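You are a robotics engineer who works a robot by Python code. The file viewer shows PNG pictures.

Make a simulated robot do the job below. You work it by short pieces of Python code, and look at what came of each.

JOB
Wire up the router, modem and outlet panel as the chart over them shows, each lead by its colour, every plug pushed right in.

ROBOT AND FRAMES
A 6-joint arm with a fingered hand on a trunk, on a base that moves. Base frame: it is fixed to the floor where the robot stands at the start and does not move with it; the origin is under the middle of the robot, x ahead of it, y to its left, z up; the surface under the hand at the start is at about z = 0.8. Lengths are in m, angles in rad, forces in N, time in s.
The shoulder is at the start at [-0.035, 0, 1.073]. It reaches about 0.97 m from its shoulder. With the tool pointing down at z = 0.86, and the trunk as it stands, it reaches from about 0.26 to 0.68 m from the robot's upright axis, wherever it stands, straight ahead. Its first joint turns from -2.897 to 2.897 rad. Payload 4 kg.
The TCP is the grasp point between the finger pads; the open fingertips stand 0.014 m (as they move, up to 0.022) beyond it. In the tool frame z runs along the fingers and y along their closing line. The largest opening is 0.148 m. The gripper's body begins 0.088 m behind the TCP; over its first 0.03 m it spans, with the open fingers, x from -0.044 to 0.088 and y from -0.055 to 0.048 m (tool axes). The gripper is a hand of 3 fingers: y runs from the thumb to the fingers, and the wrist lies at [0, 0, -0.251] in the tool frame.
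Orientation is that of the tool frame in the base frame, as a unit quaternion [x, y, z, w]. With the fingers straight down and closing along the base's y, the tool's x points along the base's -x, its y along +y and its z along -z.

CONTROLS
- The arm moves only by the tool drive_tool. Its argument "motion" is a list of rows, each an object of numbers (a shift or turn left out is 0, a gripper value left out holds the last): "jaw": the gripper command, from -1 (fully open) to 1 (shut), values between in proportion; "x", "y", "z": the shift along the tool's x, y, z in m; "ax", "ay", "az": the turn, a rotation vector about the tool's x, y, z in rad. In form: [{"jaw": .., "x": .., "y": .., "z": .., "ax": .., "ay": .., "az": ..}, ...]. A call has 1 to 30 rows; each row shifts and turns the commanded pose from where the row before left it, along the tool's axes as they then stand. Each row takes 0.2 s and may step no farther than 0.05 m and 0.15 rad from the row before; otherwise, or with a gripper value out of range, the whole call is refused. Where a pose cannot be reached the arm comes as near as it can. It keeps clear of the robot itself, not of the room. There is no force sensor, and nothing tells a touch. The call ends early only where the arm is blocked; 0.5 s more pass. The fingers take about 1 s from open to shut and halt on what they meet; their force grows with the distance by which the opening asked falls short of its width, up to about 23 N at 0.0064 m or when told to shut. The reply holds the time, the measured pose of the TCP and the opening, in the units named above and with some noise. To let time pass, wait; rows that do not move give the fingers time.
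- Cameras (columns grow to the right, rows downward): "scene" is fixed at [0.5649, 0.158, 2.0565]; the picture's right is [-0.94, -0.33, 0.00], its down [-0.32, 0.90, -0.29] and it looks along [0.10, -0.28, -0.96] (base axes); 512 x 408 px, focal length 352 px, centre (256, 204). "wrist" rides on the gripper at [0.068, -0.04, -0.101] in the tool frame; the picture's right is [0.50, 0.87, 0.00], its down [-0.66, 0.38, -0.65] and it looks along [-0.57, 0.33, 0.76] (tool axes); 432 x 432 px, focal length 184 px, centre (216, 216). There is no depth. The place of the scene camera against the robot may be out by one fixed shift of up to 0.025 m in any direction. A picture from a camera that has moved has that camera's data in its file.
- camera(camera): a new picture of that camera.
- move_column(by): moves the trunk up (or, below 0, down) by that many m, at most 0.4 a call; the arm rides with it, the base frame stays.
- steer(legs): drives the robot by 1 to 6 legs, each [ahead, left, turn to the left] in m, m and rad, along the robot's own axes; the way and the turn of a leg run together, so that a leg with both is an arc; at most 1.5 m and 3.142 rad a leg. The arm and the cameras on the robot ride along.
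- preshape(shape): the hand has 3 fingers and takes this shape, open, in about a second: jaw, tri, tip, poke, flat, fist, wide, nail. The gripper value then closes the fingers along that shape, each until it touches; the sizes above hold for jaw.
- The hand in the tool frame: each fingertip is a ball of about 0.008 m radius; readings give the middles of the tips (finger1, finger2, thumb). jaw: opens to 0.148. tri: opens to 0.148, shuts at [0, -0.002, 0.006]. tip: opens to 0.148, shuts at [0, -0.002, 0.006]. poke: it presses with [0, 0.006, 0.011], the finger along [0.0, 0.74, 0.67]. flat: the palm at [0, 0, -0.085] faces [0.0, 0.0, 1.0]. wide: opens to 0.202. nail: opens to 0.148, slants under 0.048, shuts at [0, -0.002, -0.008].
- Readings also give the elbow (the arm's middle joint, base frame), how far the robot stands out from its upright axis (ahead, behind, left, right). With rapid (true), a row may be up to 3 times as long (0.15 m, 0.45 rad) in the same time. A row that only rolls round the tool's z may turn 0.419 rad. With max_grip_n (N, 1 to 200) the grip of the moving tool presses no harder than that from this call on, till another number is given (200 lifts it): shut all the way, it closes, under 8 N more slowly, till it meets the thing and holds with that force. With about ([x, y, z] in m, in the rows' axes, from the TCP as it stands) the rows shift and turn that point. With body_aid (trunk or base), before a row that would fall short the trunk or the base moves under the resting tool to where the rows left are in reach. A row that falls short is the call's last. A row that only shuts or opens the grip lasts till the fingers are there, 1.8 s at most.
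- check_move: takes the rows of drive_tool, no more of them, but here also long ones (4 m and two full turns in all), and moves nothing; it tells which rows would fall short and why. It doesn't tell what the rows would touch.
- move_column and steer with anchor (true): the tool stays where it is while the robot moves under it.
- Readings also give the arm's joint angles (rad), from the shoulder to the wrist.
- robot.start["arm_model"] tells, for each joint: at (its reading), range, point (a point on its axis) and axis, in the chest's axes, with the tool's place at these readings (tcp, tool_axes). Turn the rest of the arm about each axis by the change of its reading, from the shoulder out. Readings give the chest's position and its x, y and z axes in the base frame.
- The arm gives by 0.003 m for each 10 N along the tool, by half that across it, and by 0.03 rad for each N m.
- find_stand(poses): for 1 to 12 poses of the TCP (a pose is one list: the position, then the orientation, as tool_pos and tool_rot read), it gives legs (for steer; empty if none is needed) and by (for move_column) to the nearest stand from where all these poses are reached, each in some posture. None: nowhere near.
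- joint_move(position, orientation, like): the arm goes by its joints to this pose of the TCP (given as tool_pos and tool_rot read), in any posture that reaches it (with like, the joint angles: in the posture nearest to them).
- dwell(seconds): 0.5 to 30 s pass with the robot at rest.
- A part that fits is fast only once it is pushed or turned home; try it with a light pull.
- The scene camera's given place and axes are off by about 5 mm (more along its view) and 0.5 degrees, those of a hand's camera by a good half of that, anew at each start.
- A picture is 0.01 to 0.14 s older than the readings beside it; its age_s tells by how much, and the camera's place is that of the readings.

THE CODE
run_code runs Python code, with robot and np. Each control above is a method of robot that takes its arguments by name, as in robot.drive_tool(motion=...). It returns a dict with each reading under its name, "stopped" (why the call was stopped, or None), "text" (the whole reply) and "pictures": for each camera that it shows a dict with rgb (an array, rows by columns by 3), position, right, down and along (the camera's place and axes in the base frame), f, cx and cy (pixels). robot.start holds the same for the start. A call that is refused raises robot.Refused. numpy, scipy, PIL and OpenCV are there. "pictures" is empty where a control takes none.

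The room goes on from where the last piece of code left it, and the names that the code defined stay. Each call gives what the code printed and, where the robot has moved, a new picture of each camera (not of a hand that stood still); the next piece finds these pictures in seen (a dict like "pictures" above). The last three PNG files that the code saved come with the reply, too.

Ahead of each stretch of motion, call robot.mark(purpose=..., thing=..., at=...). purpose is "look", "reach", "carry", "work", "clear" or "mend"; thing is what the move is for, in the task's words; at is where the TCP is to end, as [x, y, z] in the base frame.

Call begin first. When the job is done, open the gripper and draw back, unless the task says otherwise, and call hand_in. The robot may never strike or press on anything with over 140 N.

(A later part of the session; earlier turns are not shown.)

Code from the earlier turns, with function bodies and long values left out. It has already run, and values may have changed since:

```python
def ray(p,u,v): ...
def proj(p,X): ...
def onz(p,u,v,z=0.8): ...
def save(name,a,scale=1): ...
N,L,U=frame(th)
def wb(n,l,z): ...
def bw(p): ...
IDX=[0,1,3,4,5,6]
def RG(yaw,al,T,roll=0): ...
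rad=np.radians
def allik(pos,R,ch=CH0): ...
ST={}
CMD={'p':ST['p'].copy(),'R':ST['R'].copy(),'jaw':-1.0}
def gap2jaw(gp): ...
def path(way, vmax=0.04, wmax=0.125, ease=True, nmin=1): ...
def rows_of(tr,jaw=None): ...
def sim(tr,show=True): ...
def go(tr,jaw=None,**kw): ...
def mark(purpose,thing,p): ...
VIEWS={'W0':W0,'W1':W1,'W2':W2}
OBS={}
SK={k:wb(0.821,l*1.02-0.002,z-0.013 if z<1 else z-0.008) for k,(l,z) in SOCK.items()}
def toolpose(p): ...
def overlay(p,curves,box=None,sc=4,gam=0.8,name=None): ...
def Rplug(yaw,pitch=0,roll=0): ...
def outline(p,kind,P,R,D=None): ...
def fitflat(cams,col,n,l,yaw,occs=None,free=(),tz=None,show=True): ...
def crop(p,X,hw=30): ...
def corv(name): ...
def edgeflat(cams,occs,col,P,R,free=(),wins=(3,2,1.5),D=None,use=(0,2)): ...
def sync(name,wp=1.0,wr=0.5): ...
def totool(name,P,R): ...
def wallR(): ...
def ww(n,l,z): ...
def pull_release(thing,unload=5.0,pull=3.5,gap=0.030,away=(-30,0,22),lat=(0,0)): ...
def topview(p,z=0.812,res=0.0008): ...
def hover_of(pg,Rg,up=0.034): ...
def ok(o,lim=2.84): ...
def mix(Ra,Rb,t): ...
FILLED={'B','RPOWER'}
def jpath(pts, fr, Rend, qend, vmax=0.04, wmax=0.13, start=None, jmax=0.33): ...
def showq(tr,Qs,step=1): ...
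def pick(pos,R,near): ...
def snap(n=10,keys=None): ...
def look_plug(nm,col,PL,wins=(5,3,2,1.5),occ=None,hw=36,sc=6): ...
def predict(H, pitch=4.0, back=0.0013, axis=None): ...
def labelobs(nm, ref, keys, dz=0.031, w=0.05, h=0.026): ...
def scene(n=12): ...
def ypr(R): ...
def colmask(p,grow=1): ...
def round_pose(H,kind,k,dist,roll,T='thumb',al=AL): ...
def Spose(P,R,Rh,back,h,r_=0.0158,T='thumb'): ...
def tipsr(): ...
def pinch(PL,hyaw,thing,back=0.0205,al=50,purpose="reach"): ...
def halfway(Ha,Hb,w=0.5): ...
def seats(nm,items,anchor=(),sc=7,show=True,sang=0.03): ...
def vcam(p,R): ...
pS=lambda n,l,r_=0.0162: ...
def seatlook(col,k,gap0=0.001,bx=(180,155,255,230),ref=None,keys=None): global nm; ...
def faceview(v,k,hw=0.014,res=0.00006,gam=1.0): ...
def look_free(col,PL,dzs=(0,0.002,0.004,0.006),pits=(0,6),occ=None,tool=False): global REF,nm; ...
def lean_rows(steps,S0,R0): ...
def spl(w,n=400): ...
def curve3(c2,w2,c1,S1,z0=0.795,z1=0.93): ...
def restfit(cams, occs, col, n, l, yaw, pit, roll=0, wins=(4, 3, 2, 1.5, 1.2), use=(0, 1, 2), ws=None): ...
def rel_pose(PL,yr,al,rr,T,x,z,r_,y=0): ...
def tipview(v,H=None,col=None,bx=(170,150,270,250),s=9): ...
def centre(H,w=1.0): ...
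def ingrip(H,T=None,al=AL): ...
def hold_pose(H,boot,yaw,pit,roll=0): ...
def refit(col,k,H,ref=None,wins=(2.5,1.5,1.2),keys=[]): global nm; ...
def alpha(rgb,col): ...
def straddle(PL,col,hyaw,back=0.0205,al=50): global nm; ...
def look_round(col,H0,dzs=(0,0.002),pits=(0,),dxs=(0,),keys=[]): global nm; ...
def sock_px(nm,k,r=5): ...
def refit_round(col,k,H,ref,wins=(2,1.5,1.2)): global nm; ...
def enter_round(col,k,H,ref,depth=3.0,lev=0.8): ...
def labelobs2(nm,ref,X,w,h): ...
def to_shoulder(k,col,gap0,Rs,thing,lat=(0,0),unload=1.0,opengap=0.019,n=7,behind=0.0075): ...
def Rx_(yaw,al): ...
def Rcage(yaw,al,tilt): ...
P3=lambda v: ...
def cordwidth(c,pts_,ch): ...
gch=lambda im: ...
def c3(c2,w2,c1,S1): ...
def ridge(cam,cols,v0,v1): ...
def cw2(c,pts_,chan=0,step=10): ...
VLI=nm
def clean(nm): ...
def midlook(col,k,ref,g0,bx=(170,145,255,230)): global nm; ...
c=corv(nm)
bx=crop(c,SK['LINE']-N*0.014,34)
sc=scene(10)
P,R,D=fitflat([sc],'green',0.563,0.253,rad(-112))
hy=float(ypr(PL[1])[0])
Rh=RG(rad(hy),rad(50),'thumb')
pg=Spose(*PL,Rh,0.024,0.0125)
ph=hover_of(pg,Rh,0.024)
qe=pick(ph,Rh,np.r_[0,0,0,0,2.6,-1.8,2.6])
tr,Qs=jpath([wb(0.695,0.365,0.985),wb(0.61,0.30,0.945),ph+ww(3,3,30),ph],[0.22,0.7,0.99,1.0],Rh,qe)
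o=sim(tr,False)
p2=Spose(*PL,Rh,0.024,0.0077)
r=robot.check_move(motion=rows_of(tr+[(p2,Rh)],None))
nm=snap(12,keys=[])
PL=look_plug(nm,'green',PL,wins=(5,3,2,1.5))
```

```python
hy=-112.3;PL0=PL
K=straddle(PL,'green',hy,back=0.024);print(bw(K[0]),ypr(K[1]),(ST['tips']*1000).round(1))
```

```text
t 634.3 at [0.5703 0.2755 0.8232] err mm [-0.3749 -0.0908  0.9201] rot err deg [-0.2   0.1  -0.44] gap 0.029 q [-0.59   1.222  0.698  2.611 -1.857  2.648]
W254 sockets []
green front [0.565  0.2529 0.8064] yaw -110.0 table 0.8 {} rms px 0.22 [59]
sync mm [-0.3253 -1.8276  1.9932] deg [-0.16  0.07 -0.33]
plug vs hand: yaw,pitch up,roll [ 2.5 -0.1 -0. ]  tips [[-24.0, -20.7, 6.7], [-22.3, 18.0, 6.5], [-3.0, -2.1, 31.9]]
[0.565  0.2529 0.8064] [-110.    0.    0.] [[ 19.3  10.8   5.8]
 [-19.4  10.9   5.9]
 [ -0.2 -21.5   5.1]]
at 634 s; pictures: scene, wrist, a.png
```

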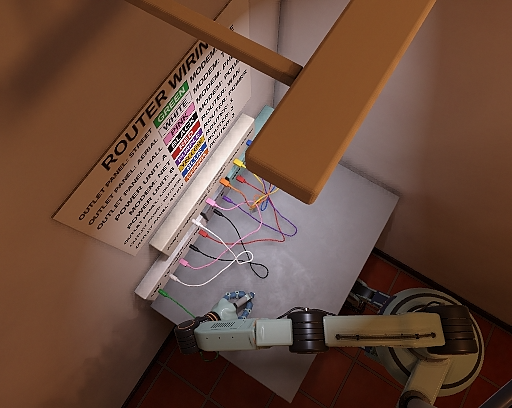

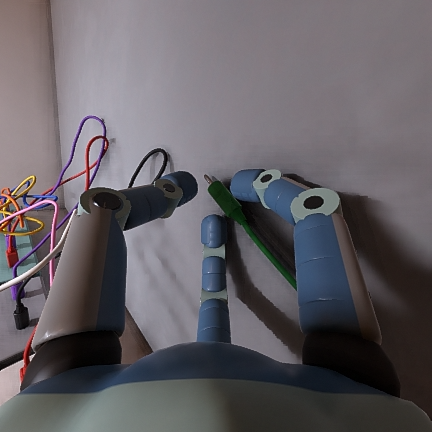

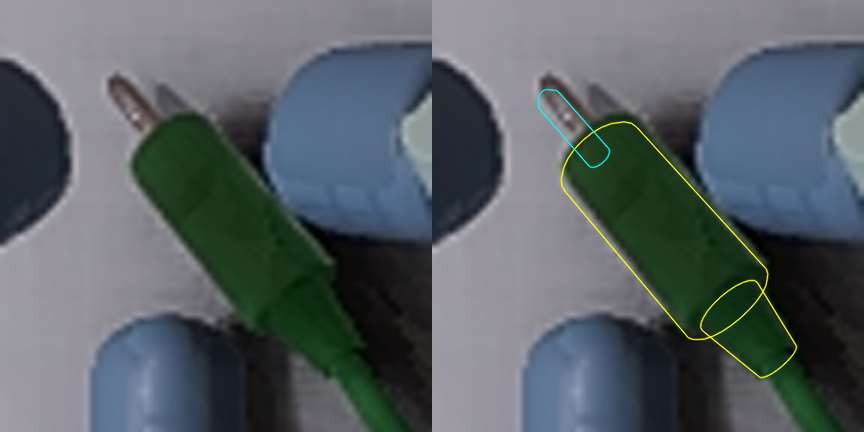

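```python
c=corv(nm);occ=colmask(c,1)
K2=(K[0]+K[1][:,0]*0.0015-K[1][:,1]*0.0012,Rplug(rad(-112.3)))
P,R,D=edgeflat([c],[occ],'green',*K2,use=(0,1,2),wins=(2.5,1.5,1.2))
Pz,Rz,D=edgeflat([c],[occ],'green',P,R,free=('z',),use=(0,1,2),wins=(1.5,1.2))
ingrip(totool(nm,P,R));ingrip(totool(nm,Pz,Rz))
box=crop(c,P-R[:,0]*0.012,36);save('a.png',np.hstack([overlay(c,outline(c,'co',P,R),box,9,gam=0.6),overlay(c,outline(c,'co',Pz,Rz),box,9,gam=0.6)]))
for v,pl in (('W241',(wb(0.6098,0.3645,0.8064),Rplug(rad(6.3)))),('W253',PL0)):
    cc=corv(v);Pq,Rq,D=edgeflat([cc],[colmask(cc,1)],'green',*pl,free=('z',),use=(0,1,2),wins=(1.5,1.2))
print(bw(VIEWS[nm]['meas'][0]),bw(toolpose(c['raw'])[0]))
```

```text
green front [0.5638 0.2526 0.8064] yaw -112.0 table 0.8 {} rms px 0.26 [89]
green front [0.5632 0.2542 0.8081] yaw -111.8 table 0.8017 {} rms px 0.24 [83]
plug vs hand: yaw,pitch up,roll [ 0.6 -0.1 -0. ]  tips [[-24.0, -20.5, 6.7], [-23.6, 18.2, 6.5], [-3.7, -1.2, 31.9]]
plug vs hand: yaw,pitch up,roll [ 0.7 -0.1 -0. ]  tips [[-22.8, -19.3, 4.9], [-22.3, 19.4, 4.8], [-2.4, -0.1, 30.2]]
green front [0.6106 0.3655 0.8049] yaw 6.4 table 0.7985 {} rms px 0.19 [150]
green front [0.564  0.2494 0.8022] yaw -112.6 table 0.7958 {} rms px 0.22 [121]
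[0.5703 0.2755 0.8232] [0.5703 0.2737 0.8243]
at 634 s; pictures: a.png
```

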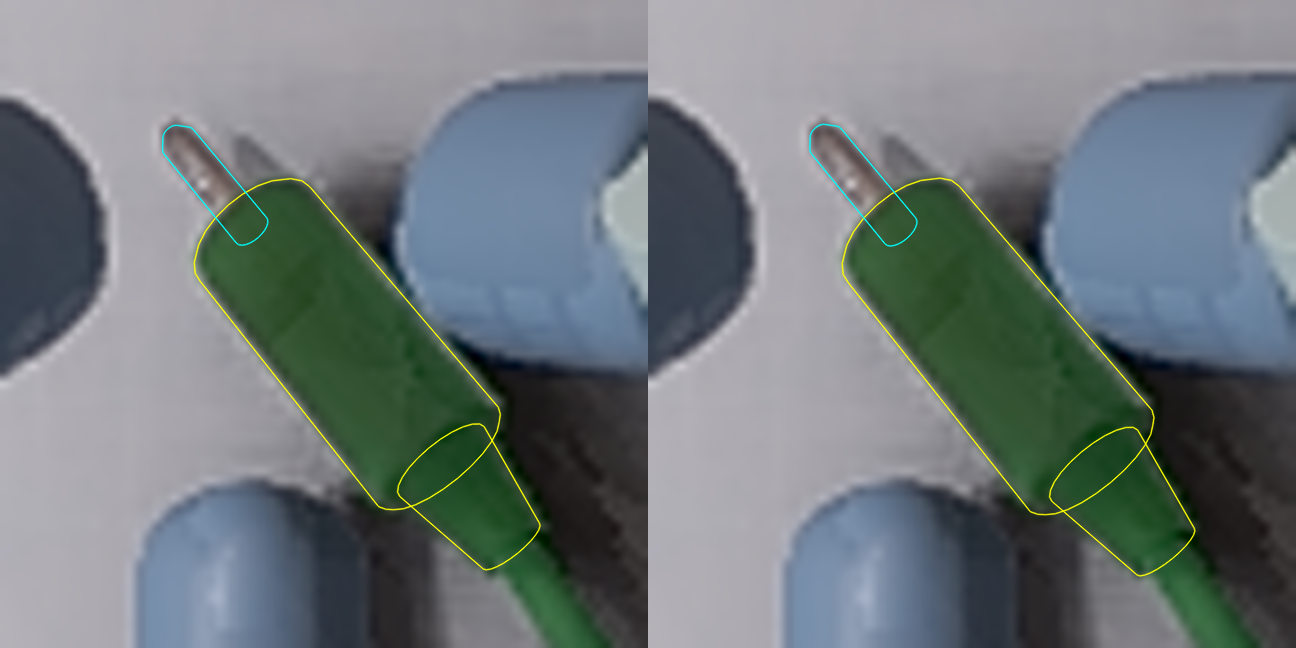

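```python
Pm=0.5*(P+Pz);PL=(Pm,R);hy=-112.0
pinch((PL[0]-PL[1][:,1]*0.0002,PL[1]),hy,"green lead's other plug",back=0.024)
Hf,Hc=look_round('green',lambda n:totool(n,*PL))
```

```text
t 636.2 at [0.572  0.2758 0.8171] err mm [-0.0616  0.5729 -0.3799] rot err deg [-0.11  0.13 -0.09] gap 0.0154 q [-0.593  1.244  0.668  2.606 -1.861  2.639]
gap 0.0154 r [12.8 14.7 13.3] z [5.3 5.  5. ]
t 637.1 at [0.5719 0.2756 0.8168] err mm [-0.1367  0.4531 -1.1799] rot err deg [-0.11  0.13 -0.09] gap 0.0139 q [-0.593  1.244  0.67   2.606 -1.859  2.641]
gap 0.0139 r [13.6 14.  12.9] z [5.2 4.7 4.6]
W255 sockets []
scores [np.float64(42.6), np.float64(42.1)]
plug vs hand: yaw,pitch up,roll [-0.8 -0.2 -0. ]  tips [[-22.4, -11.5, 1.2], [-22.6, 13.7, 2.0], [-10.9, 0.9, 16.1]]
centre shift [ 1.08  1.12 -1.69]
plug vs hand: yaw,pitch up,roll [-0.8 -0.2 -0. ]  tips [[-23.5, -12.6, 2.9], [-23.7, 12.6, 3.7], [-12.0, -0.2, 17.8]]
W255 [0.5626 0.2539 0.8086] [0.5632 0.2524 0.807 ] [-112.9   -0.1   -0. ] [[12.2, 6.0, 5.2], [-13.0, 5.3, 4.7], [0.0, -12.9, 4.6]]
at 637 s; pictures: scene, wrist, a.png
```

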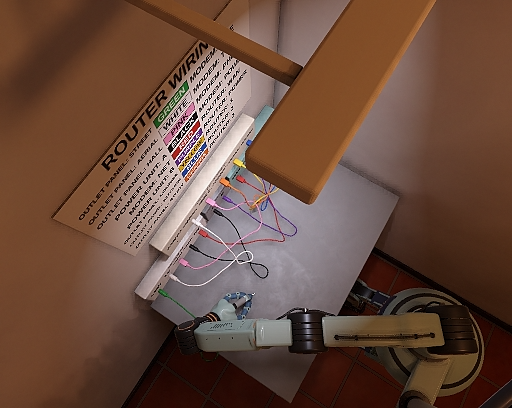

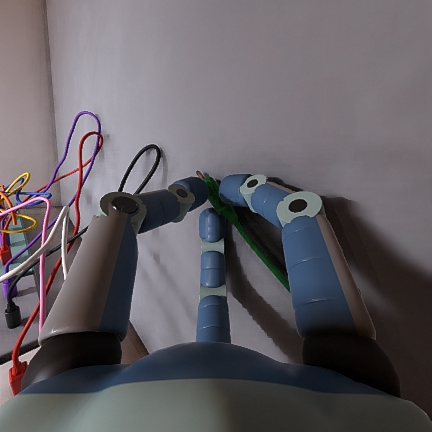

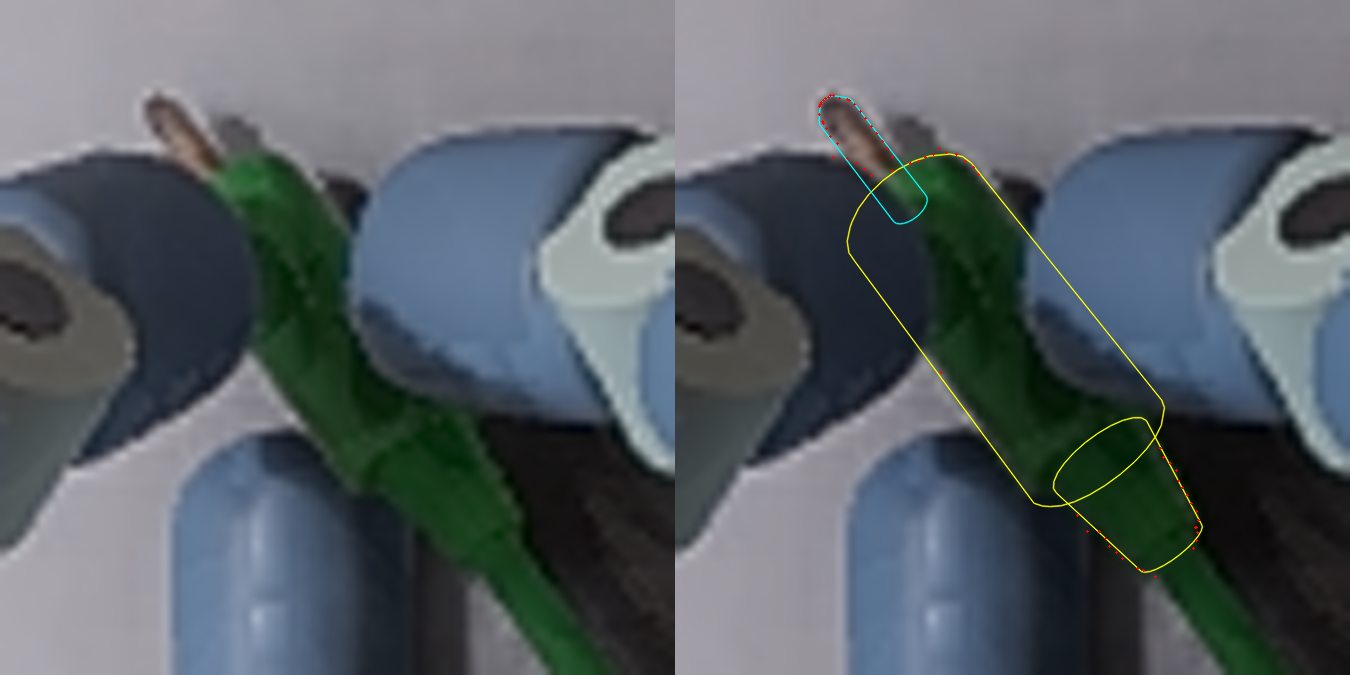

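```python
H=halfway(Hf,Hc)
pa,Ra=round_pose(predict(H,-5,0.0003),'co','STREET',0.016,0,al=rad(46))
print(bw(pa),[q[IDX].round(2) for q in allik(pa,Ra,ST['ch'])])
p0,R0=CMD['p'].copy(),CMD['R'].copy()
Ry=lambda y,a:RG(rad(y),rad(a),'thumb')
tr=path([(p0+ww(1,3,24),Ry(-110,50)),(wb(0.585,0.295,0.915),Ry(-85,49)),(wb(0.625,0.29,1.00),Ry(-48,47)),(wb(0.685,0.266,1.06),Ry(-14,46)),(pa+ww(-25,0,0),Ra),(pa,Ra)],vmax=0.024,wmax=0.11)
o=sim(tr,True);print(ok(o))
```

```text
[0.7615 0.2505 1.0742] [array([-0.37,  0.38,  1.51, -0.74,  0.43, -2.24]), array([-0.37,  0.38,  1.51,  2.4 , -0.43,  0.9 ])]
[[-0.6   1.21  0.71  2.6  -1.85  2.63  0.    0.57  0.28  0.83  0.64  0.46  0.99]
 [-0.62  1.14  0.78  2.56 -1.82  2.6   0.    0.57  0.28  0.85  0.63  0.46  1.01]
 [-0.65  1.07  0.88  2.51 -1.77  2.55  0.    0.58  0.28  0.87  0.61  0.47  1.03]
 [-0.67  1.01  0.96  2.47 -1.72  2.5   0.    0.58  0.29  0.89  0.6   0.48  1.05]
 [-0.7   0.95  1.03  2.42 -1.67  2.45  0.    0.58  0.29  0.9   0.58  0.48  1.07]
 [-0.71  0.89  1.11  2.37 -1.61  2.4   0.    0.59  0.3   0.92  0.56  0.48  1.09]
 [-0.73  0.83  1.19  2.32 -1.55  2.35  0.    0.59  0.3   0.94  0.55  0.48  1.1 ]
 [-0.73  0.77  1.27  2.28 -1.49  2.3   0.    0.6   0.3   0.95  0.54  0.47  1.12]
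 [-0.74  0.71  1.34  2.23 -1.42  2.24  0.    0.6   0.29  0.96  0.53  0.46  1.13]
 [-0.74  0.65  1.4   2.18 -1.35  2.19  0.    0.61  0.29  0.98  0.52  0.45  1.15]
 [-0.73  0.59  1.47  2.14 -1.27  2.13  0.    0.62  0.29  0.99  0.51  0.44  1.16]
 [-0.72  0.54  1.52  2.1  -1.19  2.07  0.    0.63  0.29  1.    0.5   0.42  1.17]
 [-0.71  0.49  1.57  2.06 -1.11  2.    0.    0.64  0.29  1.01  0.5   0.41  1.19]
 [-0.68  0.44  1.62  2.03 -1.02  1.93  0.    0.64  0.28  1.03  0.49  0.39  1.2 ]
 [-0.65  0.39  1.66  2.   -0.93  1.84  0.    0.65  0.28  1.04  0.5   0.37  1.21]
 [-0.61  0.35  1.68  1.99 -0.83  1.75  0.    0.67  0.27  1.05  0.5   0.34  1.22]
 [-0.57  0.32  1.7   1.99 -0.72  1.63  0.    0.68  0.27  1.06  0.51  0.32  1.23]
 [-0.51  0.3   1.69  2.04 -0.61  1.48  0.    0.7   0.26  1.06  0.52  0.29  1.24]
 [-0.45  0.3   1.66  2.14 -0.5   1.26  0.    0.72  0.25  1.07  0.54  0.27  1.25]
 [-0.39  0.32  1.6   2.32 -0.42  0.99  0.    0.74  0.25  1.07  0.56  0.25  1.25]
 [-0.37  0.36  1.54  2.38 -0.43  0.93  0.    0.75  0.25  1.07  0.58  0.25  1.25]
 [-0.37  0.38  1.51  2.4  -0.43  0.9   0.    0.76  0.25  1.07  0.58  0.25  1.25]]
True
at 637 s; pictures: none, as the robot has not moved
```

```python
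mark("carry","green lead's other plug to socket STREET",pa)
go(tr);tipsr()
Hf,Hc=look_round('green',H,dzs=(0,-0.002),pits=(0,5,10),keys=None)
print([k for k in OBS if k[0]==nm])
c=corv(nm);save('b.png',overlay(c,[(SK['STREET'],(255,0,0))],(130,90,290,250),5,gam=0.7))
```

```text
t 641.9 at [0.7617 0.2492 1.0738] err mm [ 0.2041 -1.3012 -0.4487] rot err deg [-0.03  0.04 -0.1 ] gap 0.0093 q [-0.372  0.379  1.51   2.395 -0.435  0.908]
gap 0.0093 r [13.  14.2 12.4] z [6.2 6.  5.7]
W256 sockets ['STREET']
scores [np.float64(19.9), np.float64(19.4), np.float64(19.3), np.float64(17.6), np.float64(16.6), np.float64(10.0)]
plug vs hand: yaw,pitch up,roll [-0.2 -2.  -0. ]  tips [[-24.7, -13.7, 1.9], [-25.8, 9.6, 0.9], [-13.6, -1.7, 17.0]]
centre shift [-2.15 -2.09  3.05]
plug vs hand: yaw,pitch up,roll [-0.2 -2.  -0. ]  tips [[-22.5, -11.6, -1.1], [-23.6, 11.6, -2.2], [-11.4, 0.4, 13.9]]
W256 [0.7861 0.2532 1.0596] [0.7843 0.2511 1.0629] [ 1.  -6.9 -0. ] [[11.4, 6.3, 6.2], [-11.9, 7.8, 6.0], [-0.6, -12.4, 5.7]]
[('W256', 'STREET')]
at 642 s; pictures: scene, wrist, a.png, b.png
```

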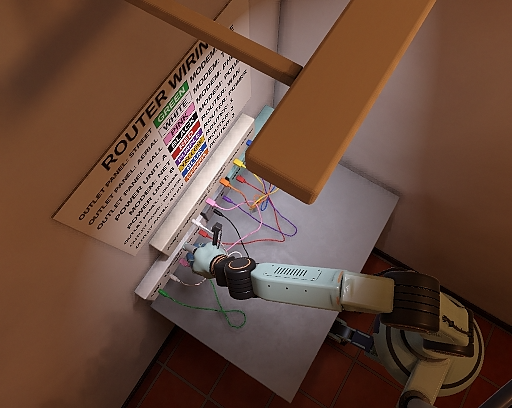

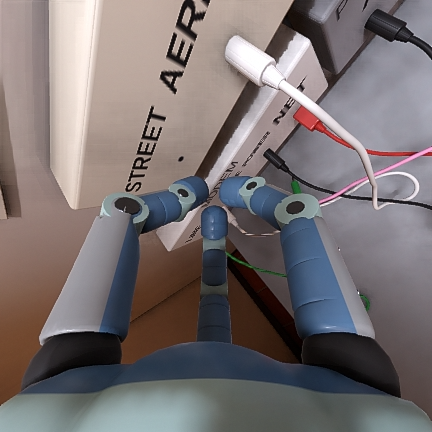

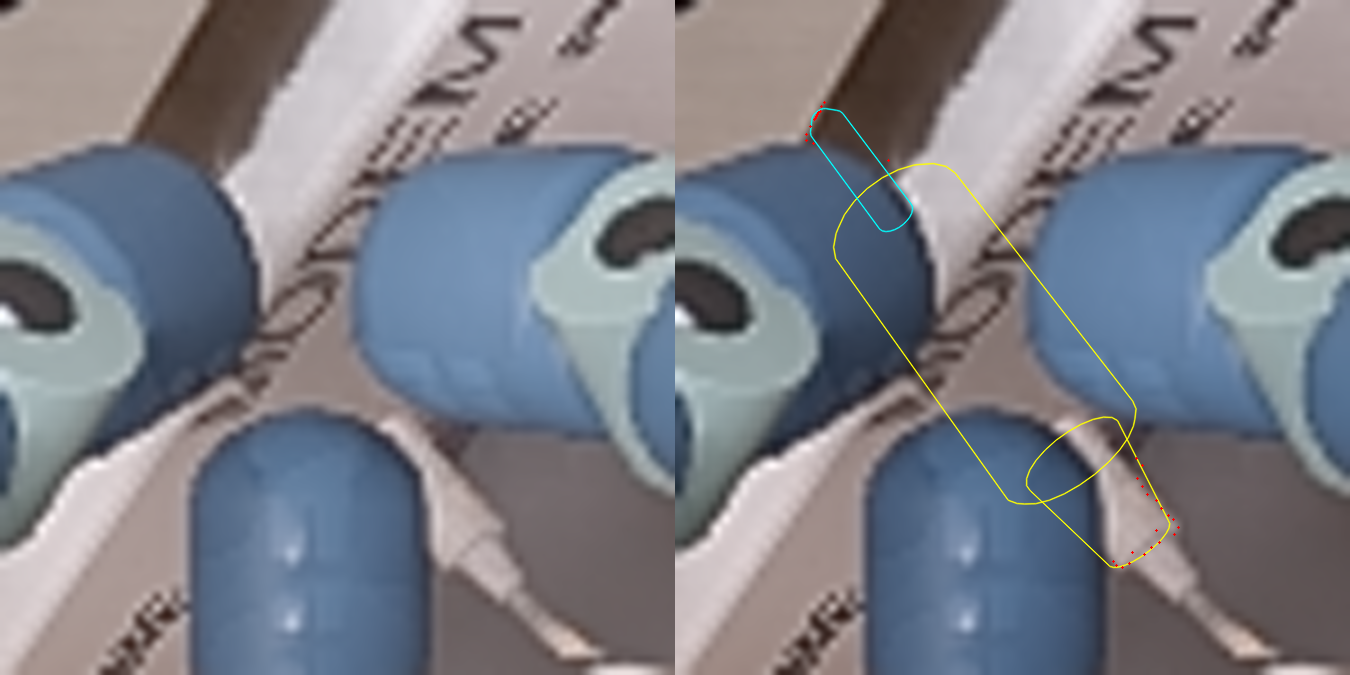

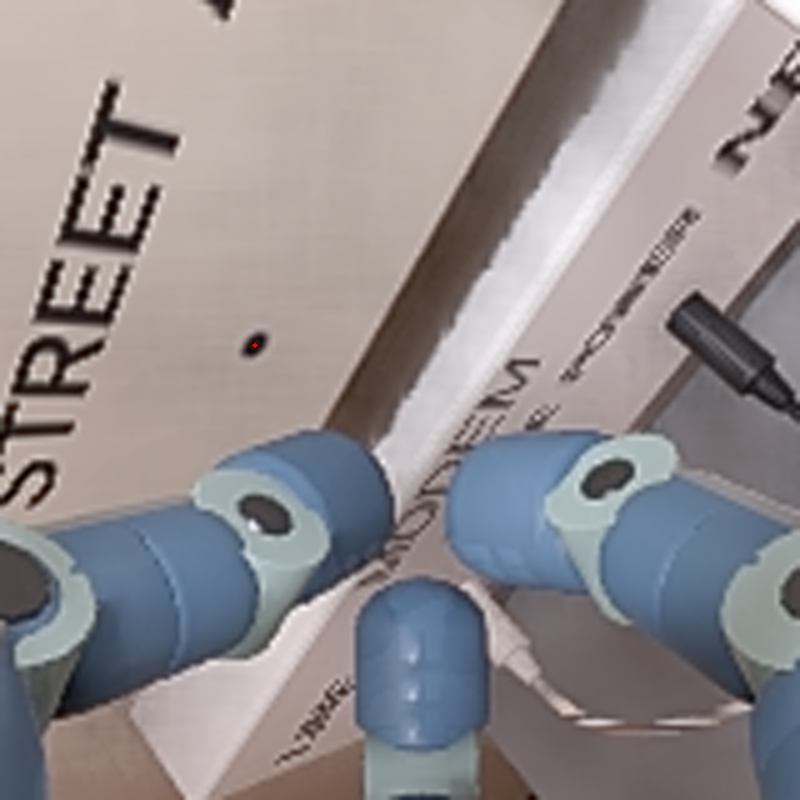

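```python
VST=nm
save('a.png',overlay(c,[],(220,130,432,340),6,gam=0.7))
for uv in ((295,182),(297,190),(366,300),(250,268),(280,274)):
    print(uv,[bw(onz(c,*uv,z)).round(3).tolist() for z in (0.806,0.83,0.86)])
sc=scene(10);save('b.png',topview(sc));save('c.png',overlay(sc,[],(150,230,270,340),9))
```

```text
(295, 182) [[0.779, 0.262, 0.806], [0.775, 0.256, 0.83], [0.77, 0.25, 0.86]]
(297, 190) [[0.766, 0.269, 0.806], [0.763, 0.264, 0.83], [0.759, 0.256, 0.86]]
(366, 300) [[0.555, 0.32, 0.806], [0.566, 0.311, 0.83], [0.58, 0.3, 0.86]]
(250, 268) [[0.708, 0.472, 0.806], [0.709, 0.453, 0.83], [0.71, 0.429, 0.86]]
(280, 274) [[0.661, 0.418, 0.806], [0.665, 0.402, 0.83], [0.67, 0.383, 0.86]]
at 642 s; pictures: a.png, b.png, c.png
```

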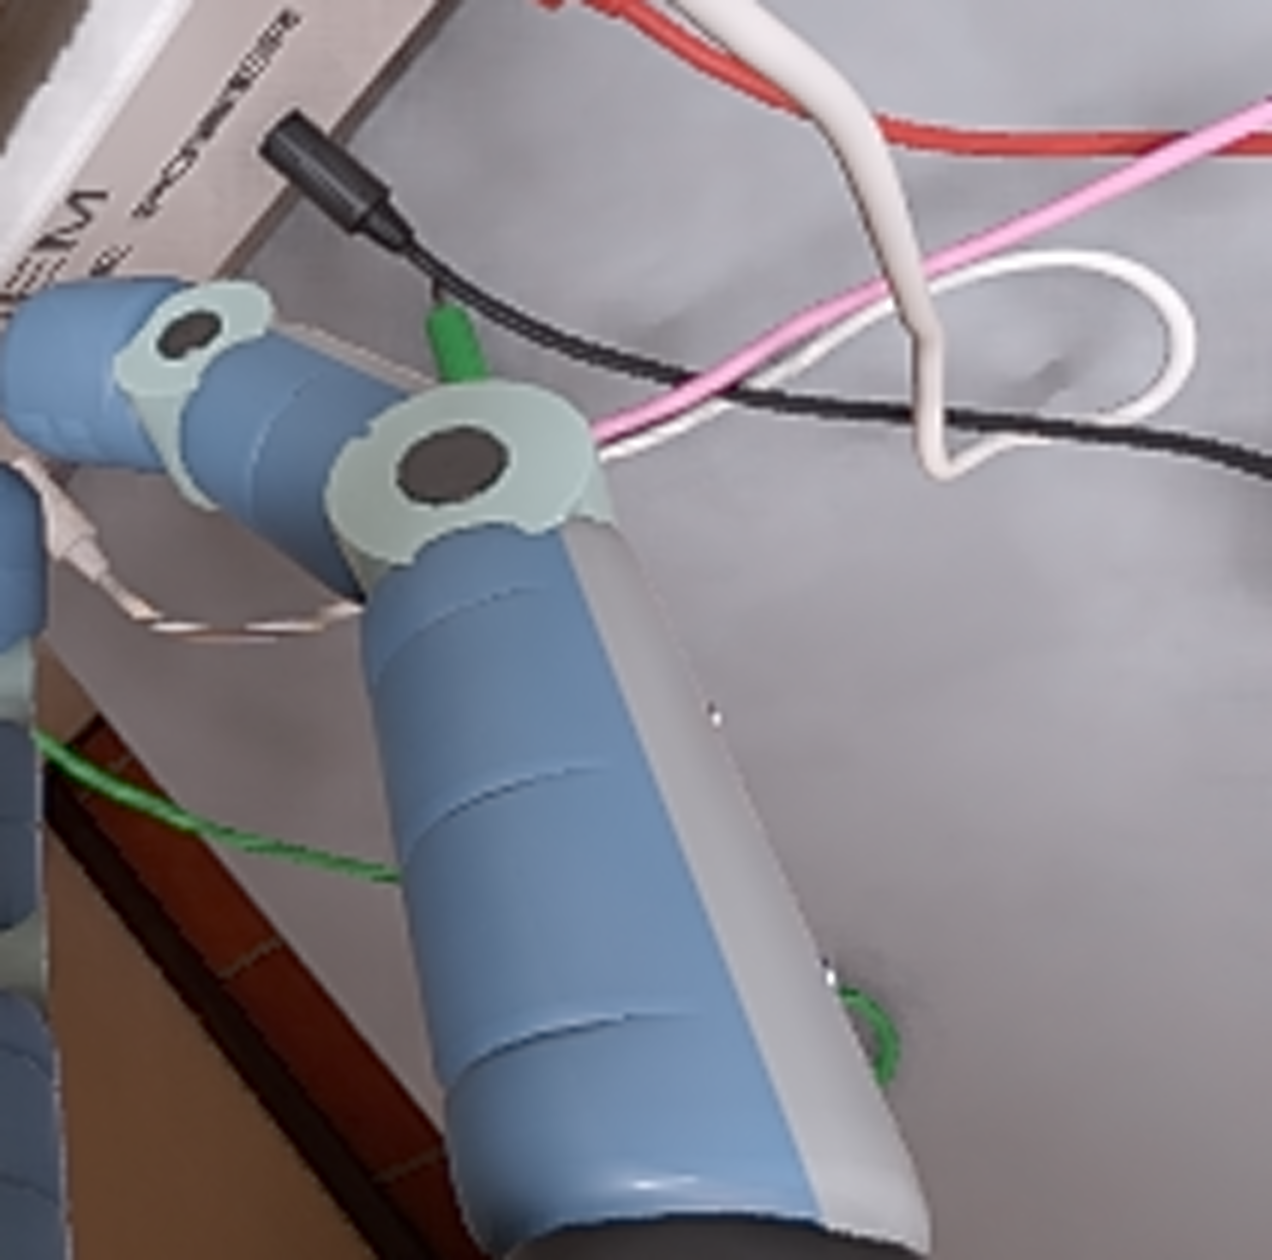

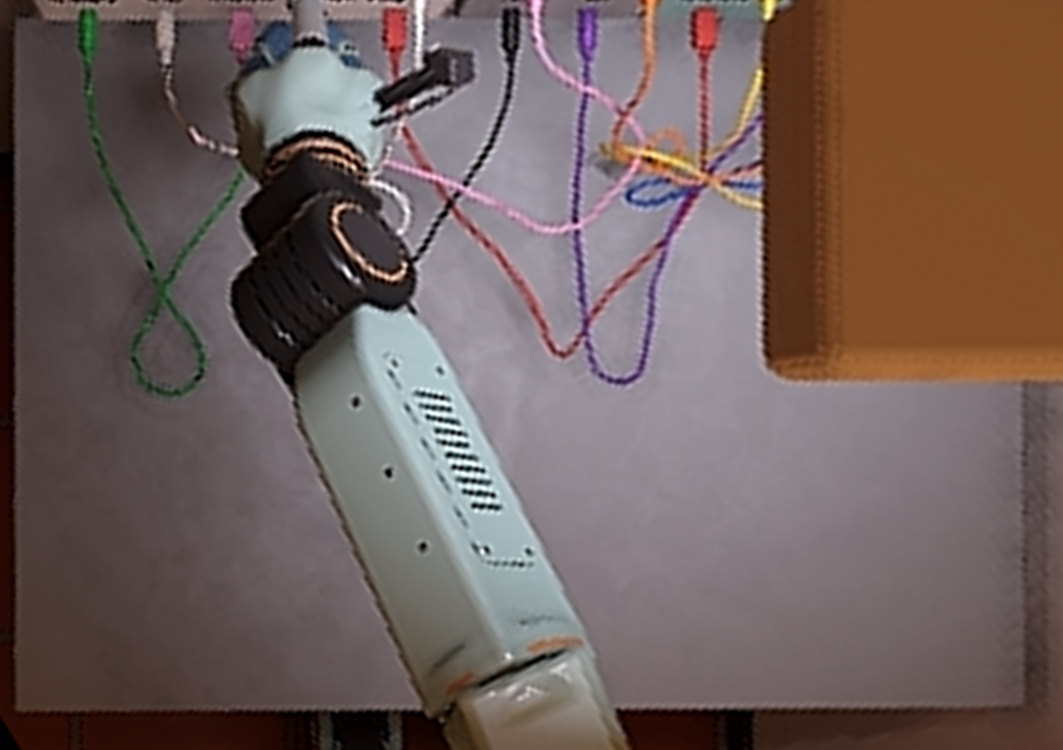

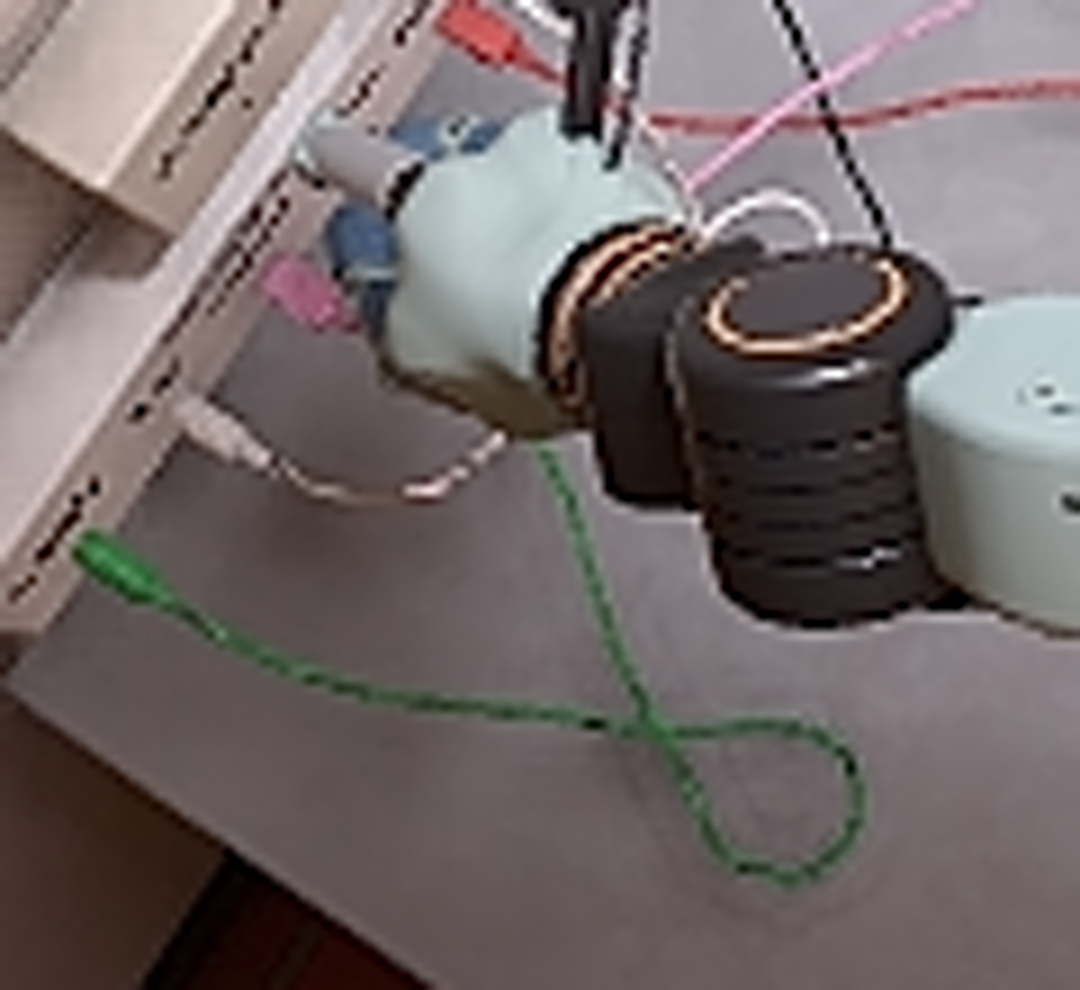

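```python
gsc=np.array([(545,455),(570,510),(600,590),(625,665),(655,725),(690,790),(730,860)])/9+[150,230]
print([bw(onz(sc,*uv,0.802)).round(3).tolist() for uv in gsc])
ph=wb(0.645,0.315,0.895);Rh=RG(rad(-5),rad(25),'thumb')
print([q[IDX].round(2) for q in allik(ph,Rh,ST['ch'])])
tr=path([(wb(0.70,0.265,1.055),mix(CMD['R'],Rh,0.2)),(wb(0.655,0.30,0.97),mix(CMD['R'],Rh,0.7)),(ph,Rh)],vmax=0.035)
o=sim(tr,True);print(ok(o))
cam=vcam(ph,Rh);print([proj(cam,wb(*p)).round(0) for p in ((0.779,0.262,0.806),(0.73,0.28,0.82),(0.67,0.315,0.81),(0.62,0.35,0.802))])
```

```text
[[0.712, 0.288, 0.802], [0.692, 0.3, 0.802], [0.665, 0.319, 0.802], [0.641, 0.337, 0.802], [0.62, 0.349, 0.802], [0.595, 0.361, 0.802], [0.569, 0.374, 0.802]]
[array([-0.52,  0.54,  1.66, -0.69,  0.52, -1.99]), array([-0.52,  0.54,  1.66,  2.46, -0.52,  1.15])]
[[-0.39  0.34  1.57  2.37 -0.44  0.95  0.    0.74  0.25  1.07  0.57  0.25  1.25]
 [-0.43  0.3   1.65  2.33 -0.46  1.03  0.    0.71  0.26  1.06  0.54  0.26  1.25]
 [-0.46  0.3   1.69  2.34 -0.49  1.06  0.    0.69  0.27  1.05  0.53  0.27  1.24]
 [-0.49  0.32  1.71  2.35 -0.51  1.1   0.    0.67  0.28  1.02  0.52  0.29  1.22]
 [-0.51  0.37  1.71  2.37 -0.53  1.13  0.    0.66  0.29  0.99  0.52  0.3   1.2 ]
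 [-0.52  0.42  1.7   2.4  -0.53  1.14  0.    0.65  0.3   0.96  0.53  0.31  1.18]
 [-0.52  0.48  1.68  2.42 -0.53  1.15  0.    0.65  0.31  0.93  0.53  0.32  1.15]
 [-0.52  0.52  1.67  2.45 -0.53  1.15  0.    0.65  0.31  0.91  0.54  0.32  1.13]
 [-0.52  0.54  1.66  2.46 -0.52  1.15  0.    0.64  0.32  0.9   0.54  0.32  1.12]]
True
[array([161.,  58.]), array([188., 101.]), array([226., 164.]), array([249., 210.])]
at 642 s; pictures: none, as the robot has not moved
```

```python
mark("mend","green lead's cord, to draw its fallen plug into the open",wb(0.67,0.315,0.82))
go(tr,jaw=gap2jaw(0.026),max_grip_n=200)
nm=snap(10,keys=[]);c=corv(nm);VM1=nm;sync(nm,1.0)
save('a.png',overlay(c,[],(70,0,330,260),5,gam=0.7))
sc=scene(10);save('b.png',topview(sc));save('c.png',overlay(sc,[],(150,230,270,340),9))
```

```text
t 644.1 at [0.6446 0.3152 0.8947] err mm [-0.3911  0.1634 -0.3   ] rot err deg [-0.05  0.03  0.06] gap 0.0253 q [-0.525  0.541  1.66   2.454 -0.524  1.15 ]
W257 sockets []
sync mm [-1.701  -1.3472 -0.7489] deg [-0.02  0.05  0.08]
at 644 s; pictures: scene, wrist, a.png, b.png, c.png
```

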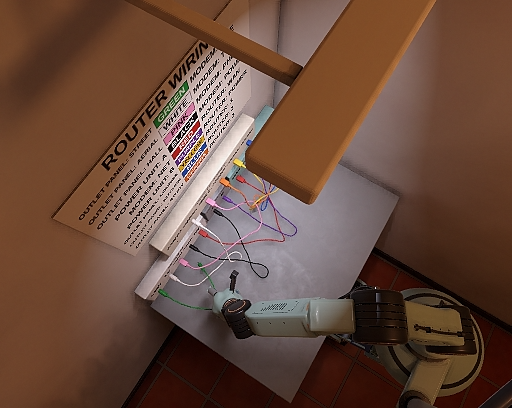

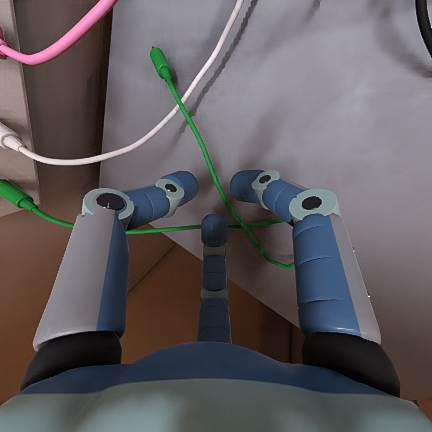

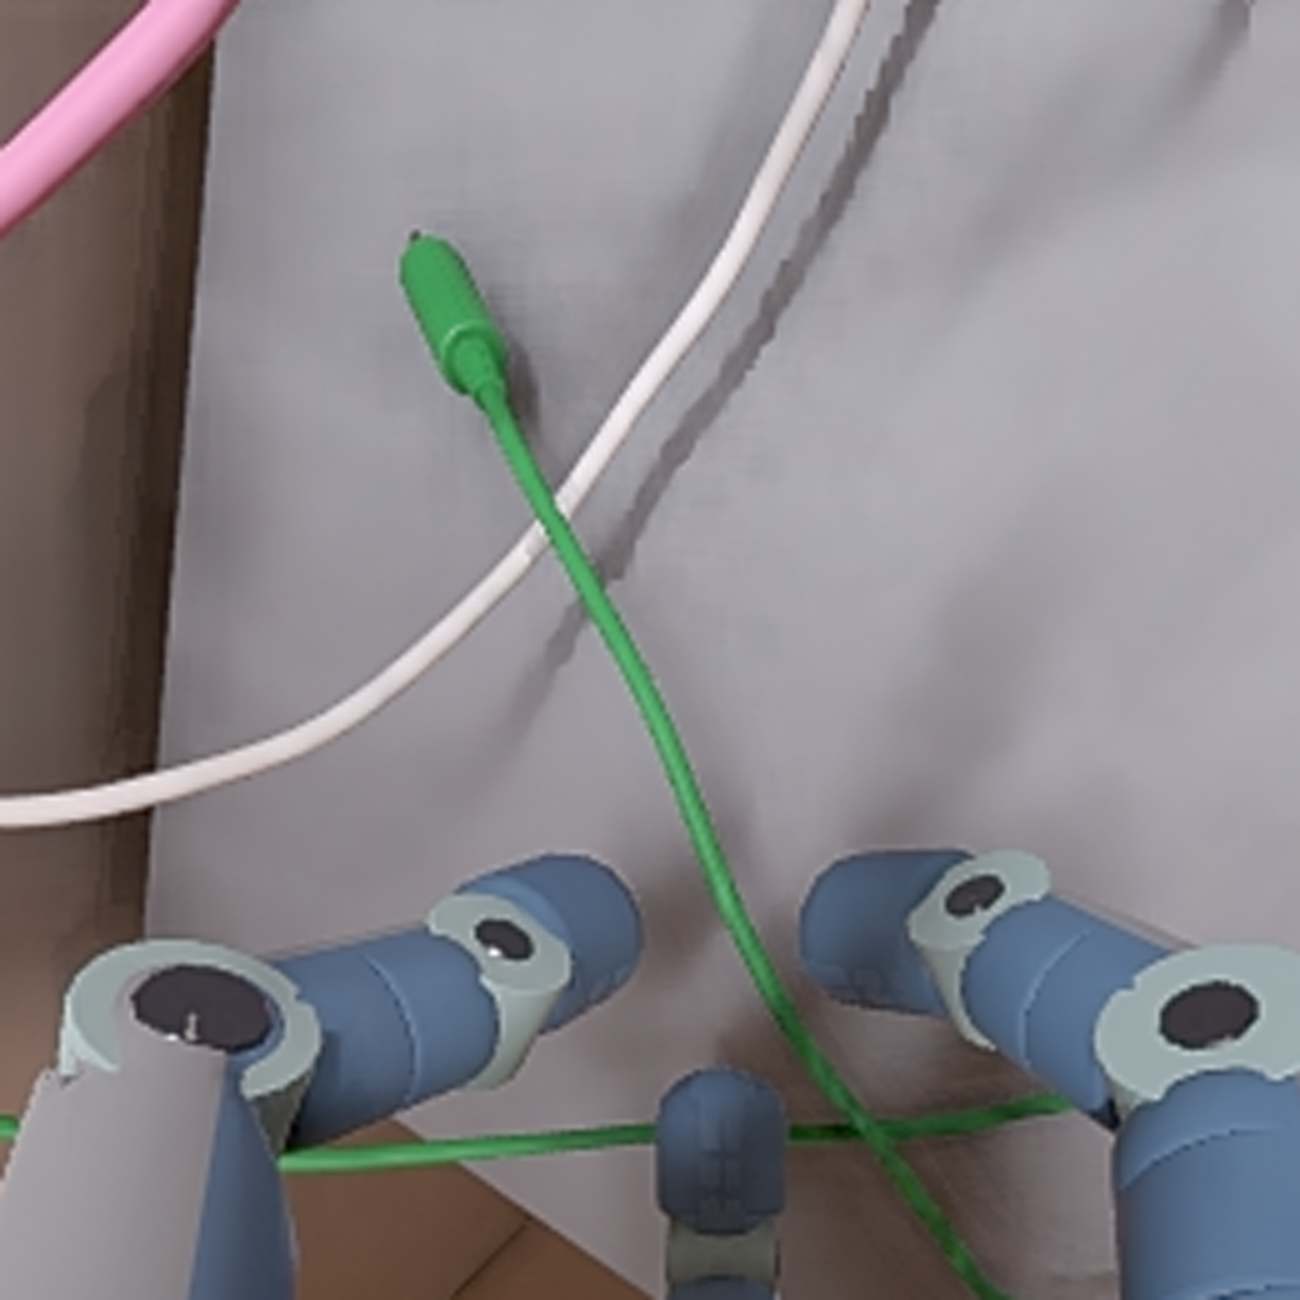

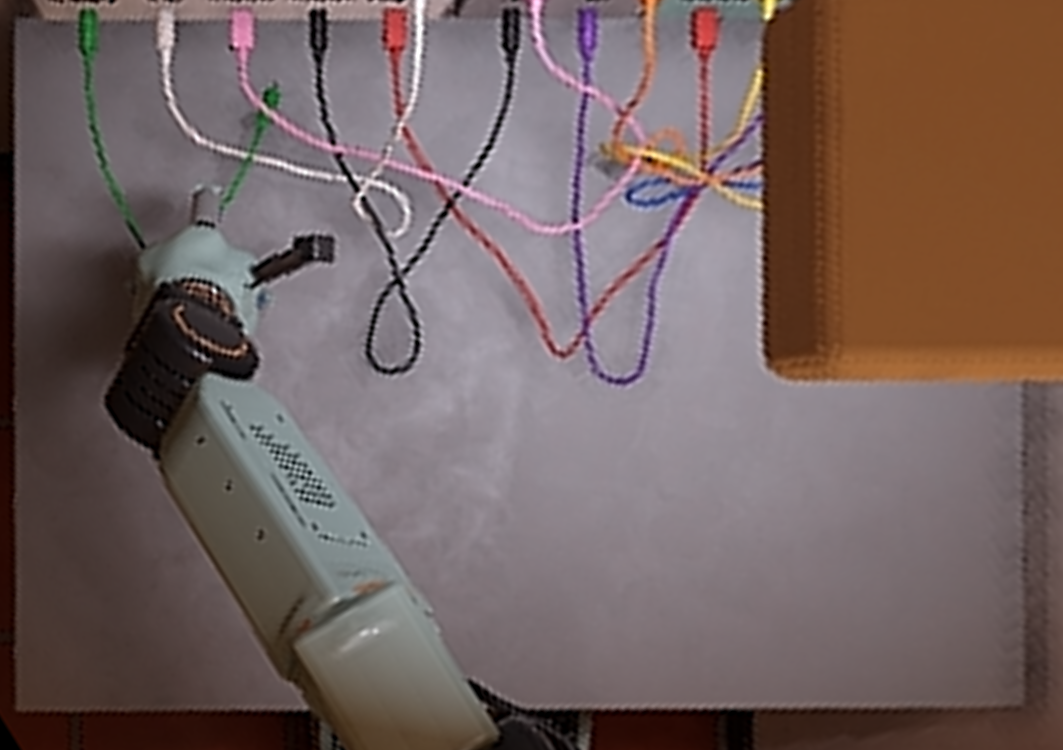

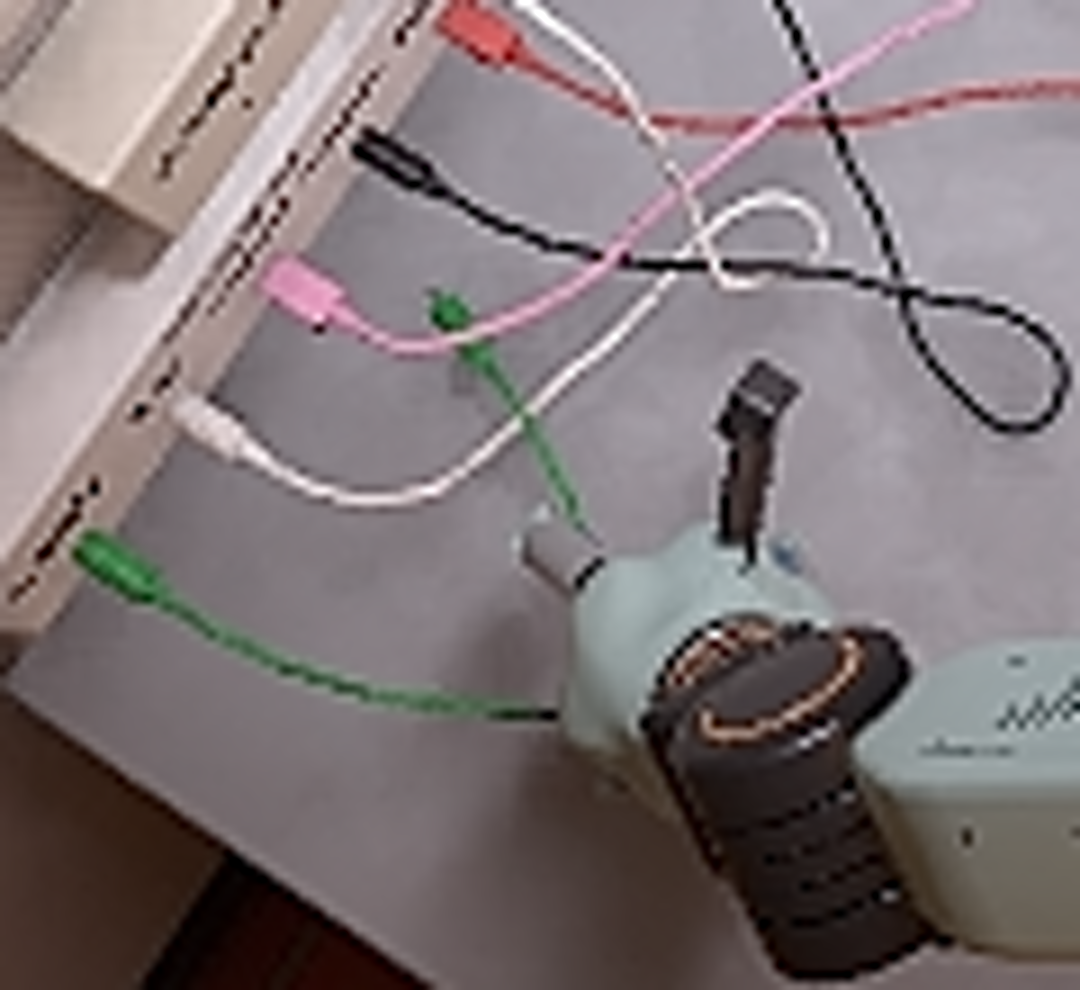

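```python
gw=np.array([(492,400),(520,460),(552,520),(595,600),(640,690),(680,780),(715,875),(760,975),(810,1060),(865,1135),(930,1220),(990,1295)])/5+[70,0]
gs=np.array([(495,372),(510,395),(527,420),(545,455),(570,510),(600,590),(625,665),(655,725),(690,790),(730,860)])/9+[150,230]
c3(c,gw,sc,spl(gs))
print('width');
for uv,w,px in cw2(c,gw[:9],0,14):
    o,d=ray(c,*uv);X=o+d/np.linalg.norm(d)*0.004/w;print(uv.round(0),round(px,2),bw(X).round(3))
ww_=np.array([(20,810),(160,785),(300,740),(420,660),(530,550),(620,420),(720,280),(790,130),(850,10)])/5+[70,0]
ws=np.array([(250,455),(310,488),(380,502),(440,488),(500,442),(560,388),(620,335),(670,275),(720,220)])/9+[150,230]
print('white');c3(c,ww_[2:],sc,spl(ws))
```

```text
(168, 80) [0.741 0.272 0.834] d 0.3 z range 0.83 0.838 [ 34. -66.  97.]
(174, 92) [0.731 0.277 0.837] d 0.0 z range 0.831 0.844 [ 29. -58.  90.]
(180, 104) [0.719 0.281 0.843] d 0.0 z range 0.836 0.849 [ 26. -49.  79.]
(189, 120) [0.706 0.288 0.844] d 0.1 z range 0.839 0.85 [ 20. -38.  73.]
(198, 138) [0.692 0.296 0.846] d 0.1 z range 0.84 0.851 [ 13. -25.  65.]
(206, 156) [0.678 0.304 0.849] d 0.1 z range 0.843 0.854 [  6. -13.  56.]
(213, 175) [0.664 0.314 0.852] d 0.1 z range 0.847 0.858 [-2. -1. 47.]
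(222, 195) [0.649 0.326 0.851] d 0.0 z range 0.845 0.856 [-13.  14.  41.]
(232, 212) [0.633 0.338 0.846] d 0.0 z range 0.841 0.851 [-23.  32.  38.]
(243, 227) [0.615 0.347 0.842] d 0.0 z range 0.837 0.847 [-31.  50.  34.]
(256, 244) [0.593 0.359 0.837] d 0.0 z range 0.832 0.842 [-41.  73.  29.]
(268, 259) [0.571 0.37  0.832] d 0.0 z range 0.827 0.836 [-50.  96.  24.]
width
[171.  84.] 5.8 [0.717 0.268 0.867]
[175.  93.] 5.25 [0.72  0.274 0.854]
[180. 102.] 4.65 [0.723 0.281 0.837]
[185. 112.] 4.95 [0.71  0.283 0.849]
[189. 121.] 5.2 [0.699 0.284 0.858]
[194. 130.] 4.9 [0.696 0.29  0.851]
[199. 139.] 4.7 [0.691 0.296 0.847]
[203. 148.] 4.8 [0.682 0.299 0.852]
[207. 158.] 4.7 [0.676 0.304 0.852]
[211. 168.] 4.8 [0.668 0.307 0.857]
[214. 177.] 5.4 [0.658 0.305 0.875]
[219. 187.] 4.7 [0.654 0.317 0.859]
[223. 196.] 4.6 [0.647 0.323 0.857]
[228. 205.] 4.05 [0.64  0.337 0.84 ]
white
(130, 148) [0.726 0.32  0.882] d 0.0 z range 0.846 0.89 [-14. -70.  45.]
(154, 132) [0.723 0.307 0.862] d 0.0 z range 0.855 0.868 [  0. -59.  63.]
(176, 110) [0.721 0.287 0.843] d 0.0 z range 0.836 0.85 [ 20. -51.  80.]
(194, 84) [0.715 0.263 0.838] d 0.0 z range 0.831 0.846 [ 44. -45.  83.]
(214, 56) [0.709 0.241 0.834] d 0.1 z range 0.826 0.841 [ 67. -40.  85.]
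(228, 26) [0.706 0.223 0.836] d 0.0 z range 0.829 0.844 [ 85. -39.  82.]
(240, 2) [0.705 0.21  0.833] d 0.0 z range 0.826 0.841 [ 98. -38.  85.]
at 644 s; pictures: none, as the robot has not moved
```

```python
G=wb(0.672,0.308,0.8505);Rg=RG(rad(-3),rad(14),'thumb')
f1=np.array([0.866,0.5,0]);pg=G-Rg@(f1*0.004+np.array([0,0,-0.007]))
print([q[IDX].round(2) for q in allik(pg,Rg,ST['ch'])])
tr=path([(pg-Rg[:,2]*0.022,Rg),(pg,Rg)],vmax=0.022);o=sim(tr,True)
if ok(o):
    mark("mend","green lead's cord, to draw its fallen plug into the open",pg)
    go(tr,jaw=gap2jaw(0.030))
    nm=snap(10,keys=[]);c=corv(nm);VM2=nm;sync(nm,0.7)
    GP=[wb(*p) for p in ((0.706,0.288,0.844),(0.692,0.296,0.846),(0.678,0.304,0.849),(0.664,0.314,0.852),(0.649,0.326,0.851),(0.633,0.338,0.846))]
    save('a.png',overlay(c,[(p,(255,0,0)) for p in GP],(130,100,300,270),7,gam=0.7))
```

```text
[array([-0.44,  0.73,  1.38, -0.3 ,  0.68, -2.45]), array([-0.44,  0.73,  1.38,  2.84, -0.68,  0.7 ])]
[[-0.5   0.57  1.6   2.58 -0.55  1.01  0.    0.65  0.31  0.89  0.56  0.32  1.12]
 [-0.47  0.64  1.48  2.75 -0.64  0.8   0.    0.66  0.31  0.88  0.59  0.32  1.12]
 [-0.45  0.7   1.39  2.85 -0.7   0.69  0.    0.67  0.31  0.86  0.61  0.31  1.11]
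 [-0.44  0.72  1.38  2.85 -0.68  0.69  0.    0.68  0.31  0.85  0.61  0.31  1.09]
 [-0.44  0.73  1.38  2.84 -0.68  0.7   0.    0.68  0.31  0.84  0.62  0.31  1.09]]
NOT OK
[[-0.5   0.57  1.6   2.58 -0.55  1.01  0.    0.65  0.31  0.89  0.56  0.32  1.12]
 [-0.47  0.64  1.48  2.75 -0.64  0.8   0.    0.66  0.31  0.88  0.59  0.32  1.12]
 [-0.45  0.7   1.39  2.85 -0.7   0.69  0.    0.67  0.31  0.86  0.61  0.31  1.11]
 [-0.44  0.72  1.38  2.85 -0.68  0.69  0.    0.68  0.31  0.85  0.61  0.31  1.09]
 [-0.44  0.73  1.38  2.84 -0.68  0.7   0.    0.68  0.31  0.84  0.62  0.31  1.09]]
at 644 s; pictures: none, as the robot has not moved
```

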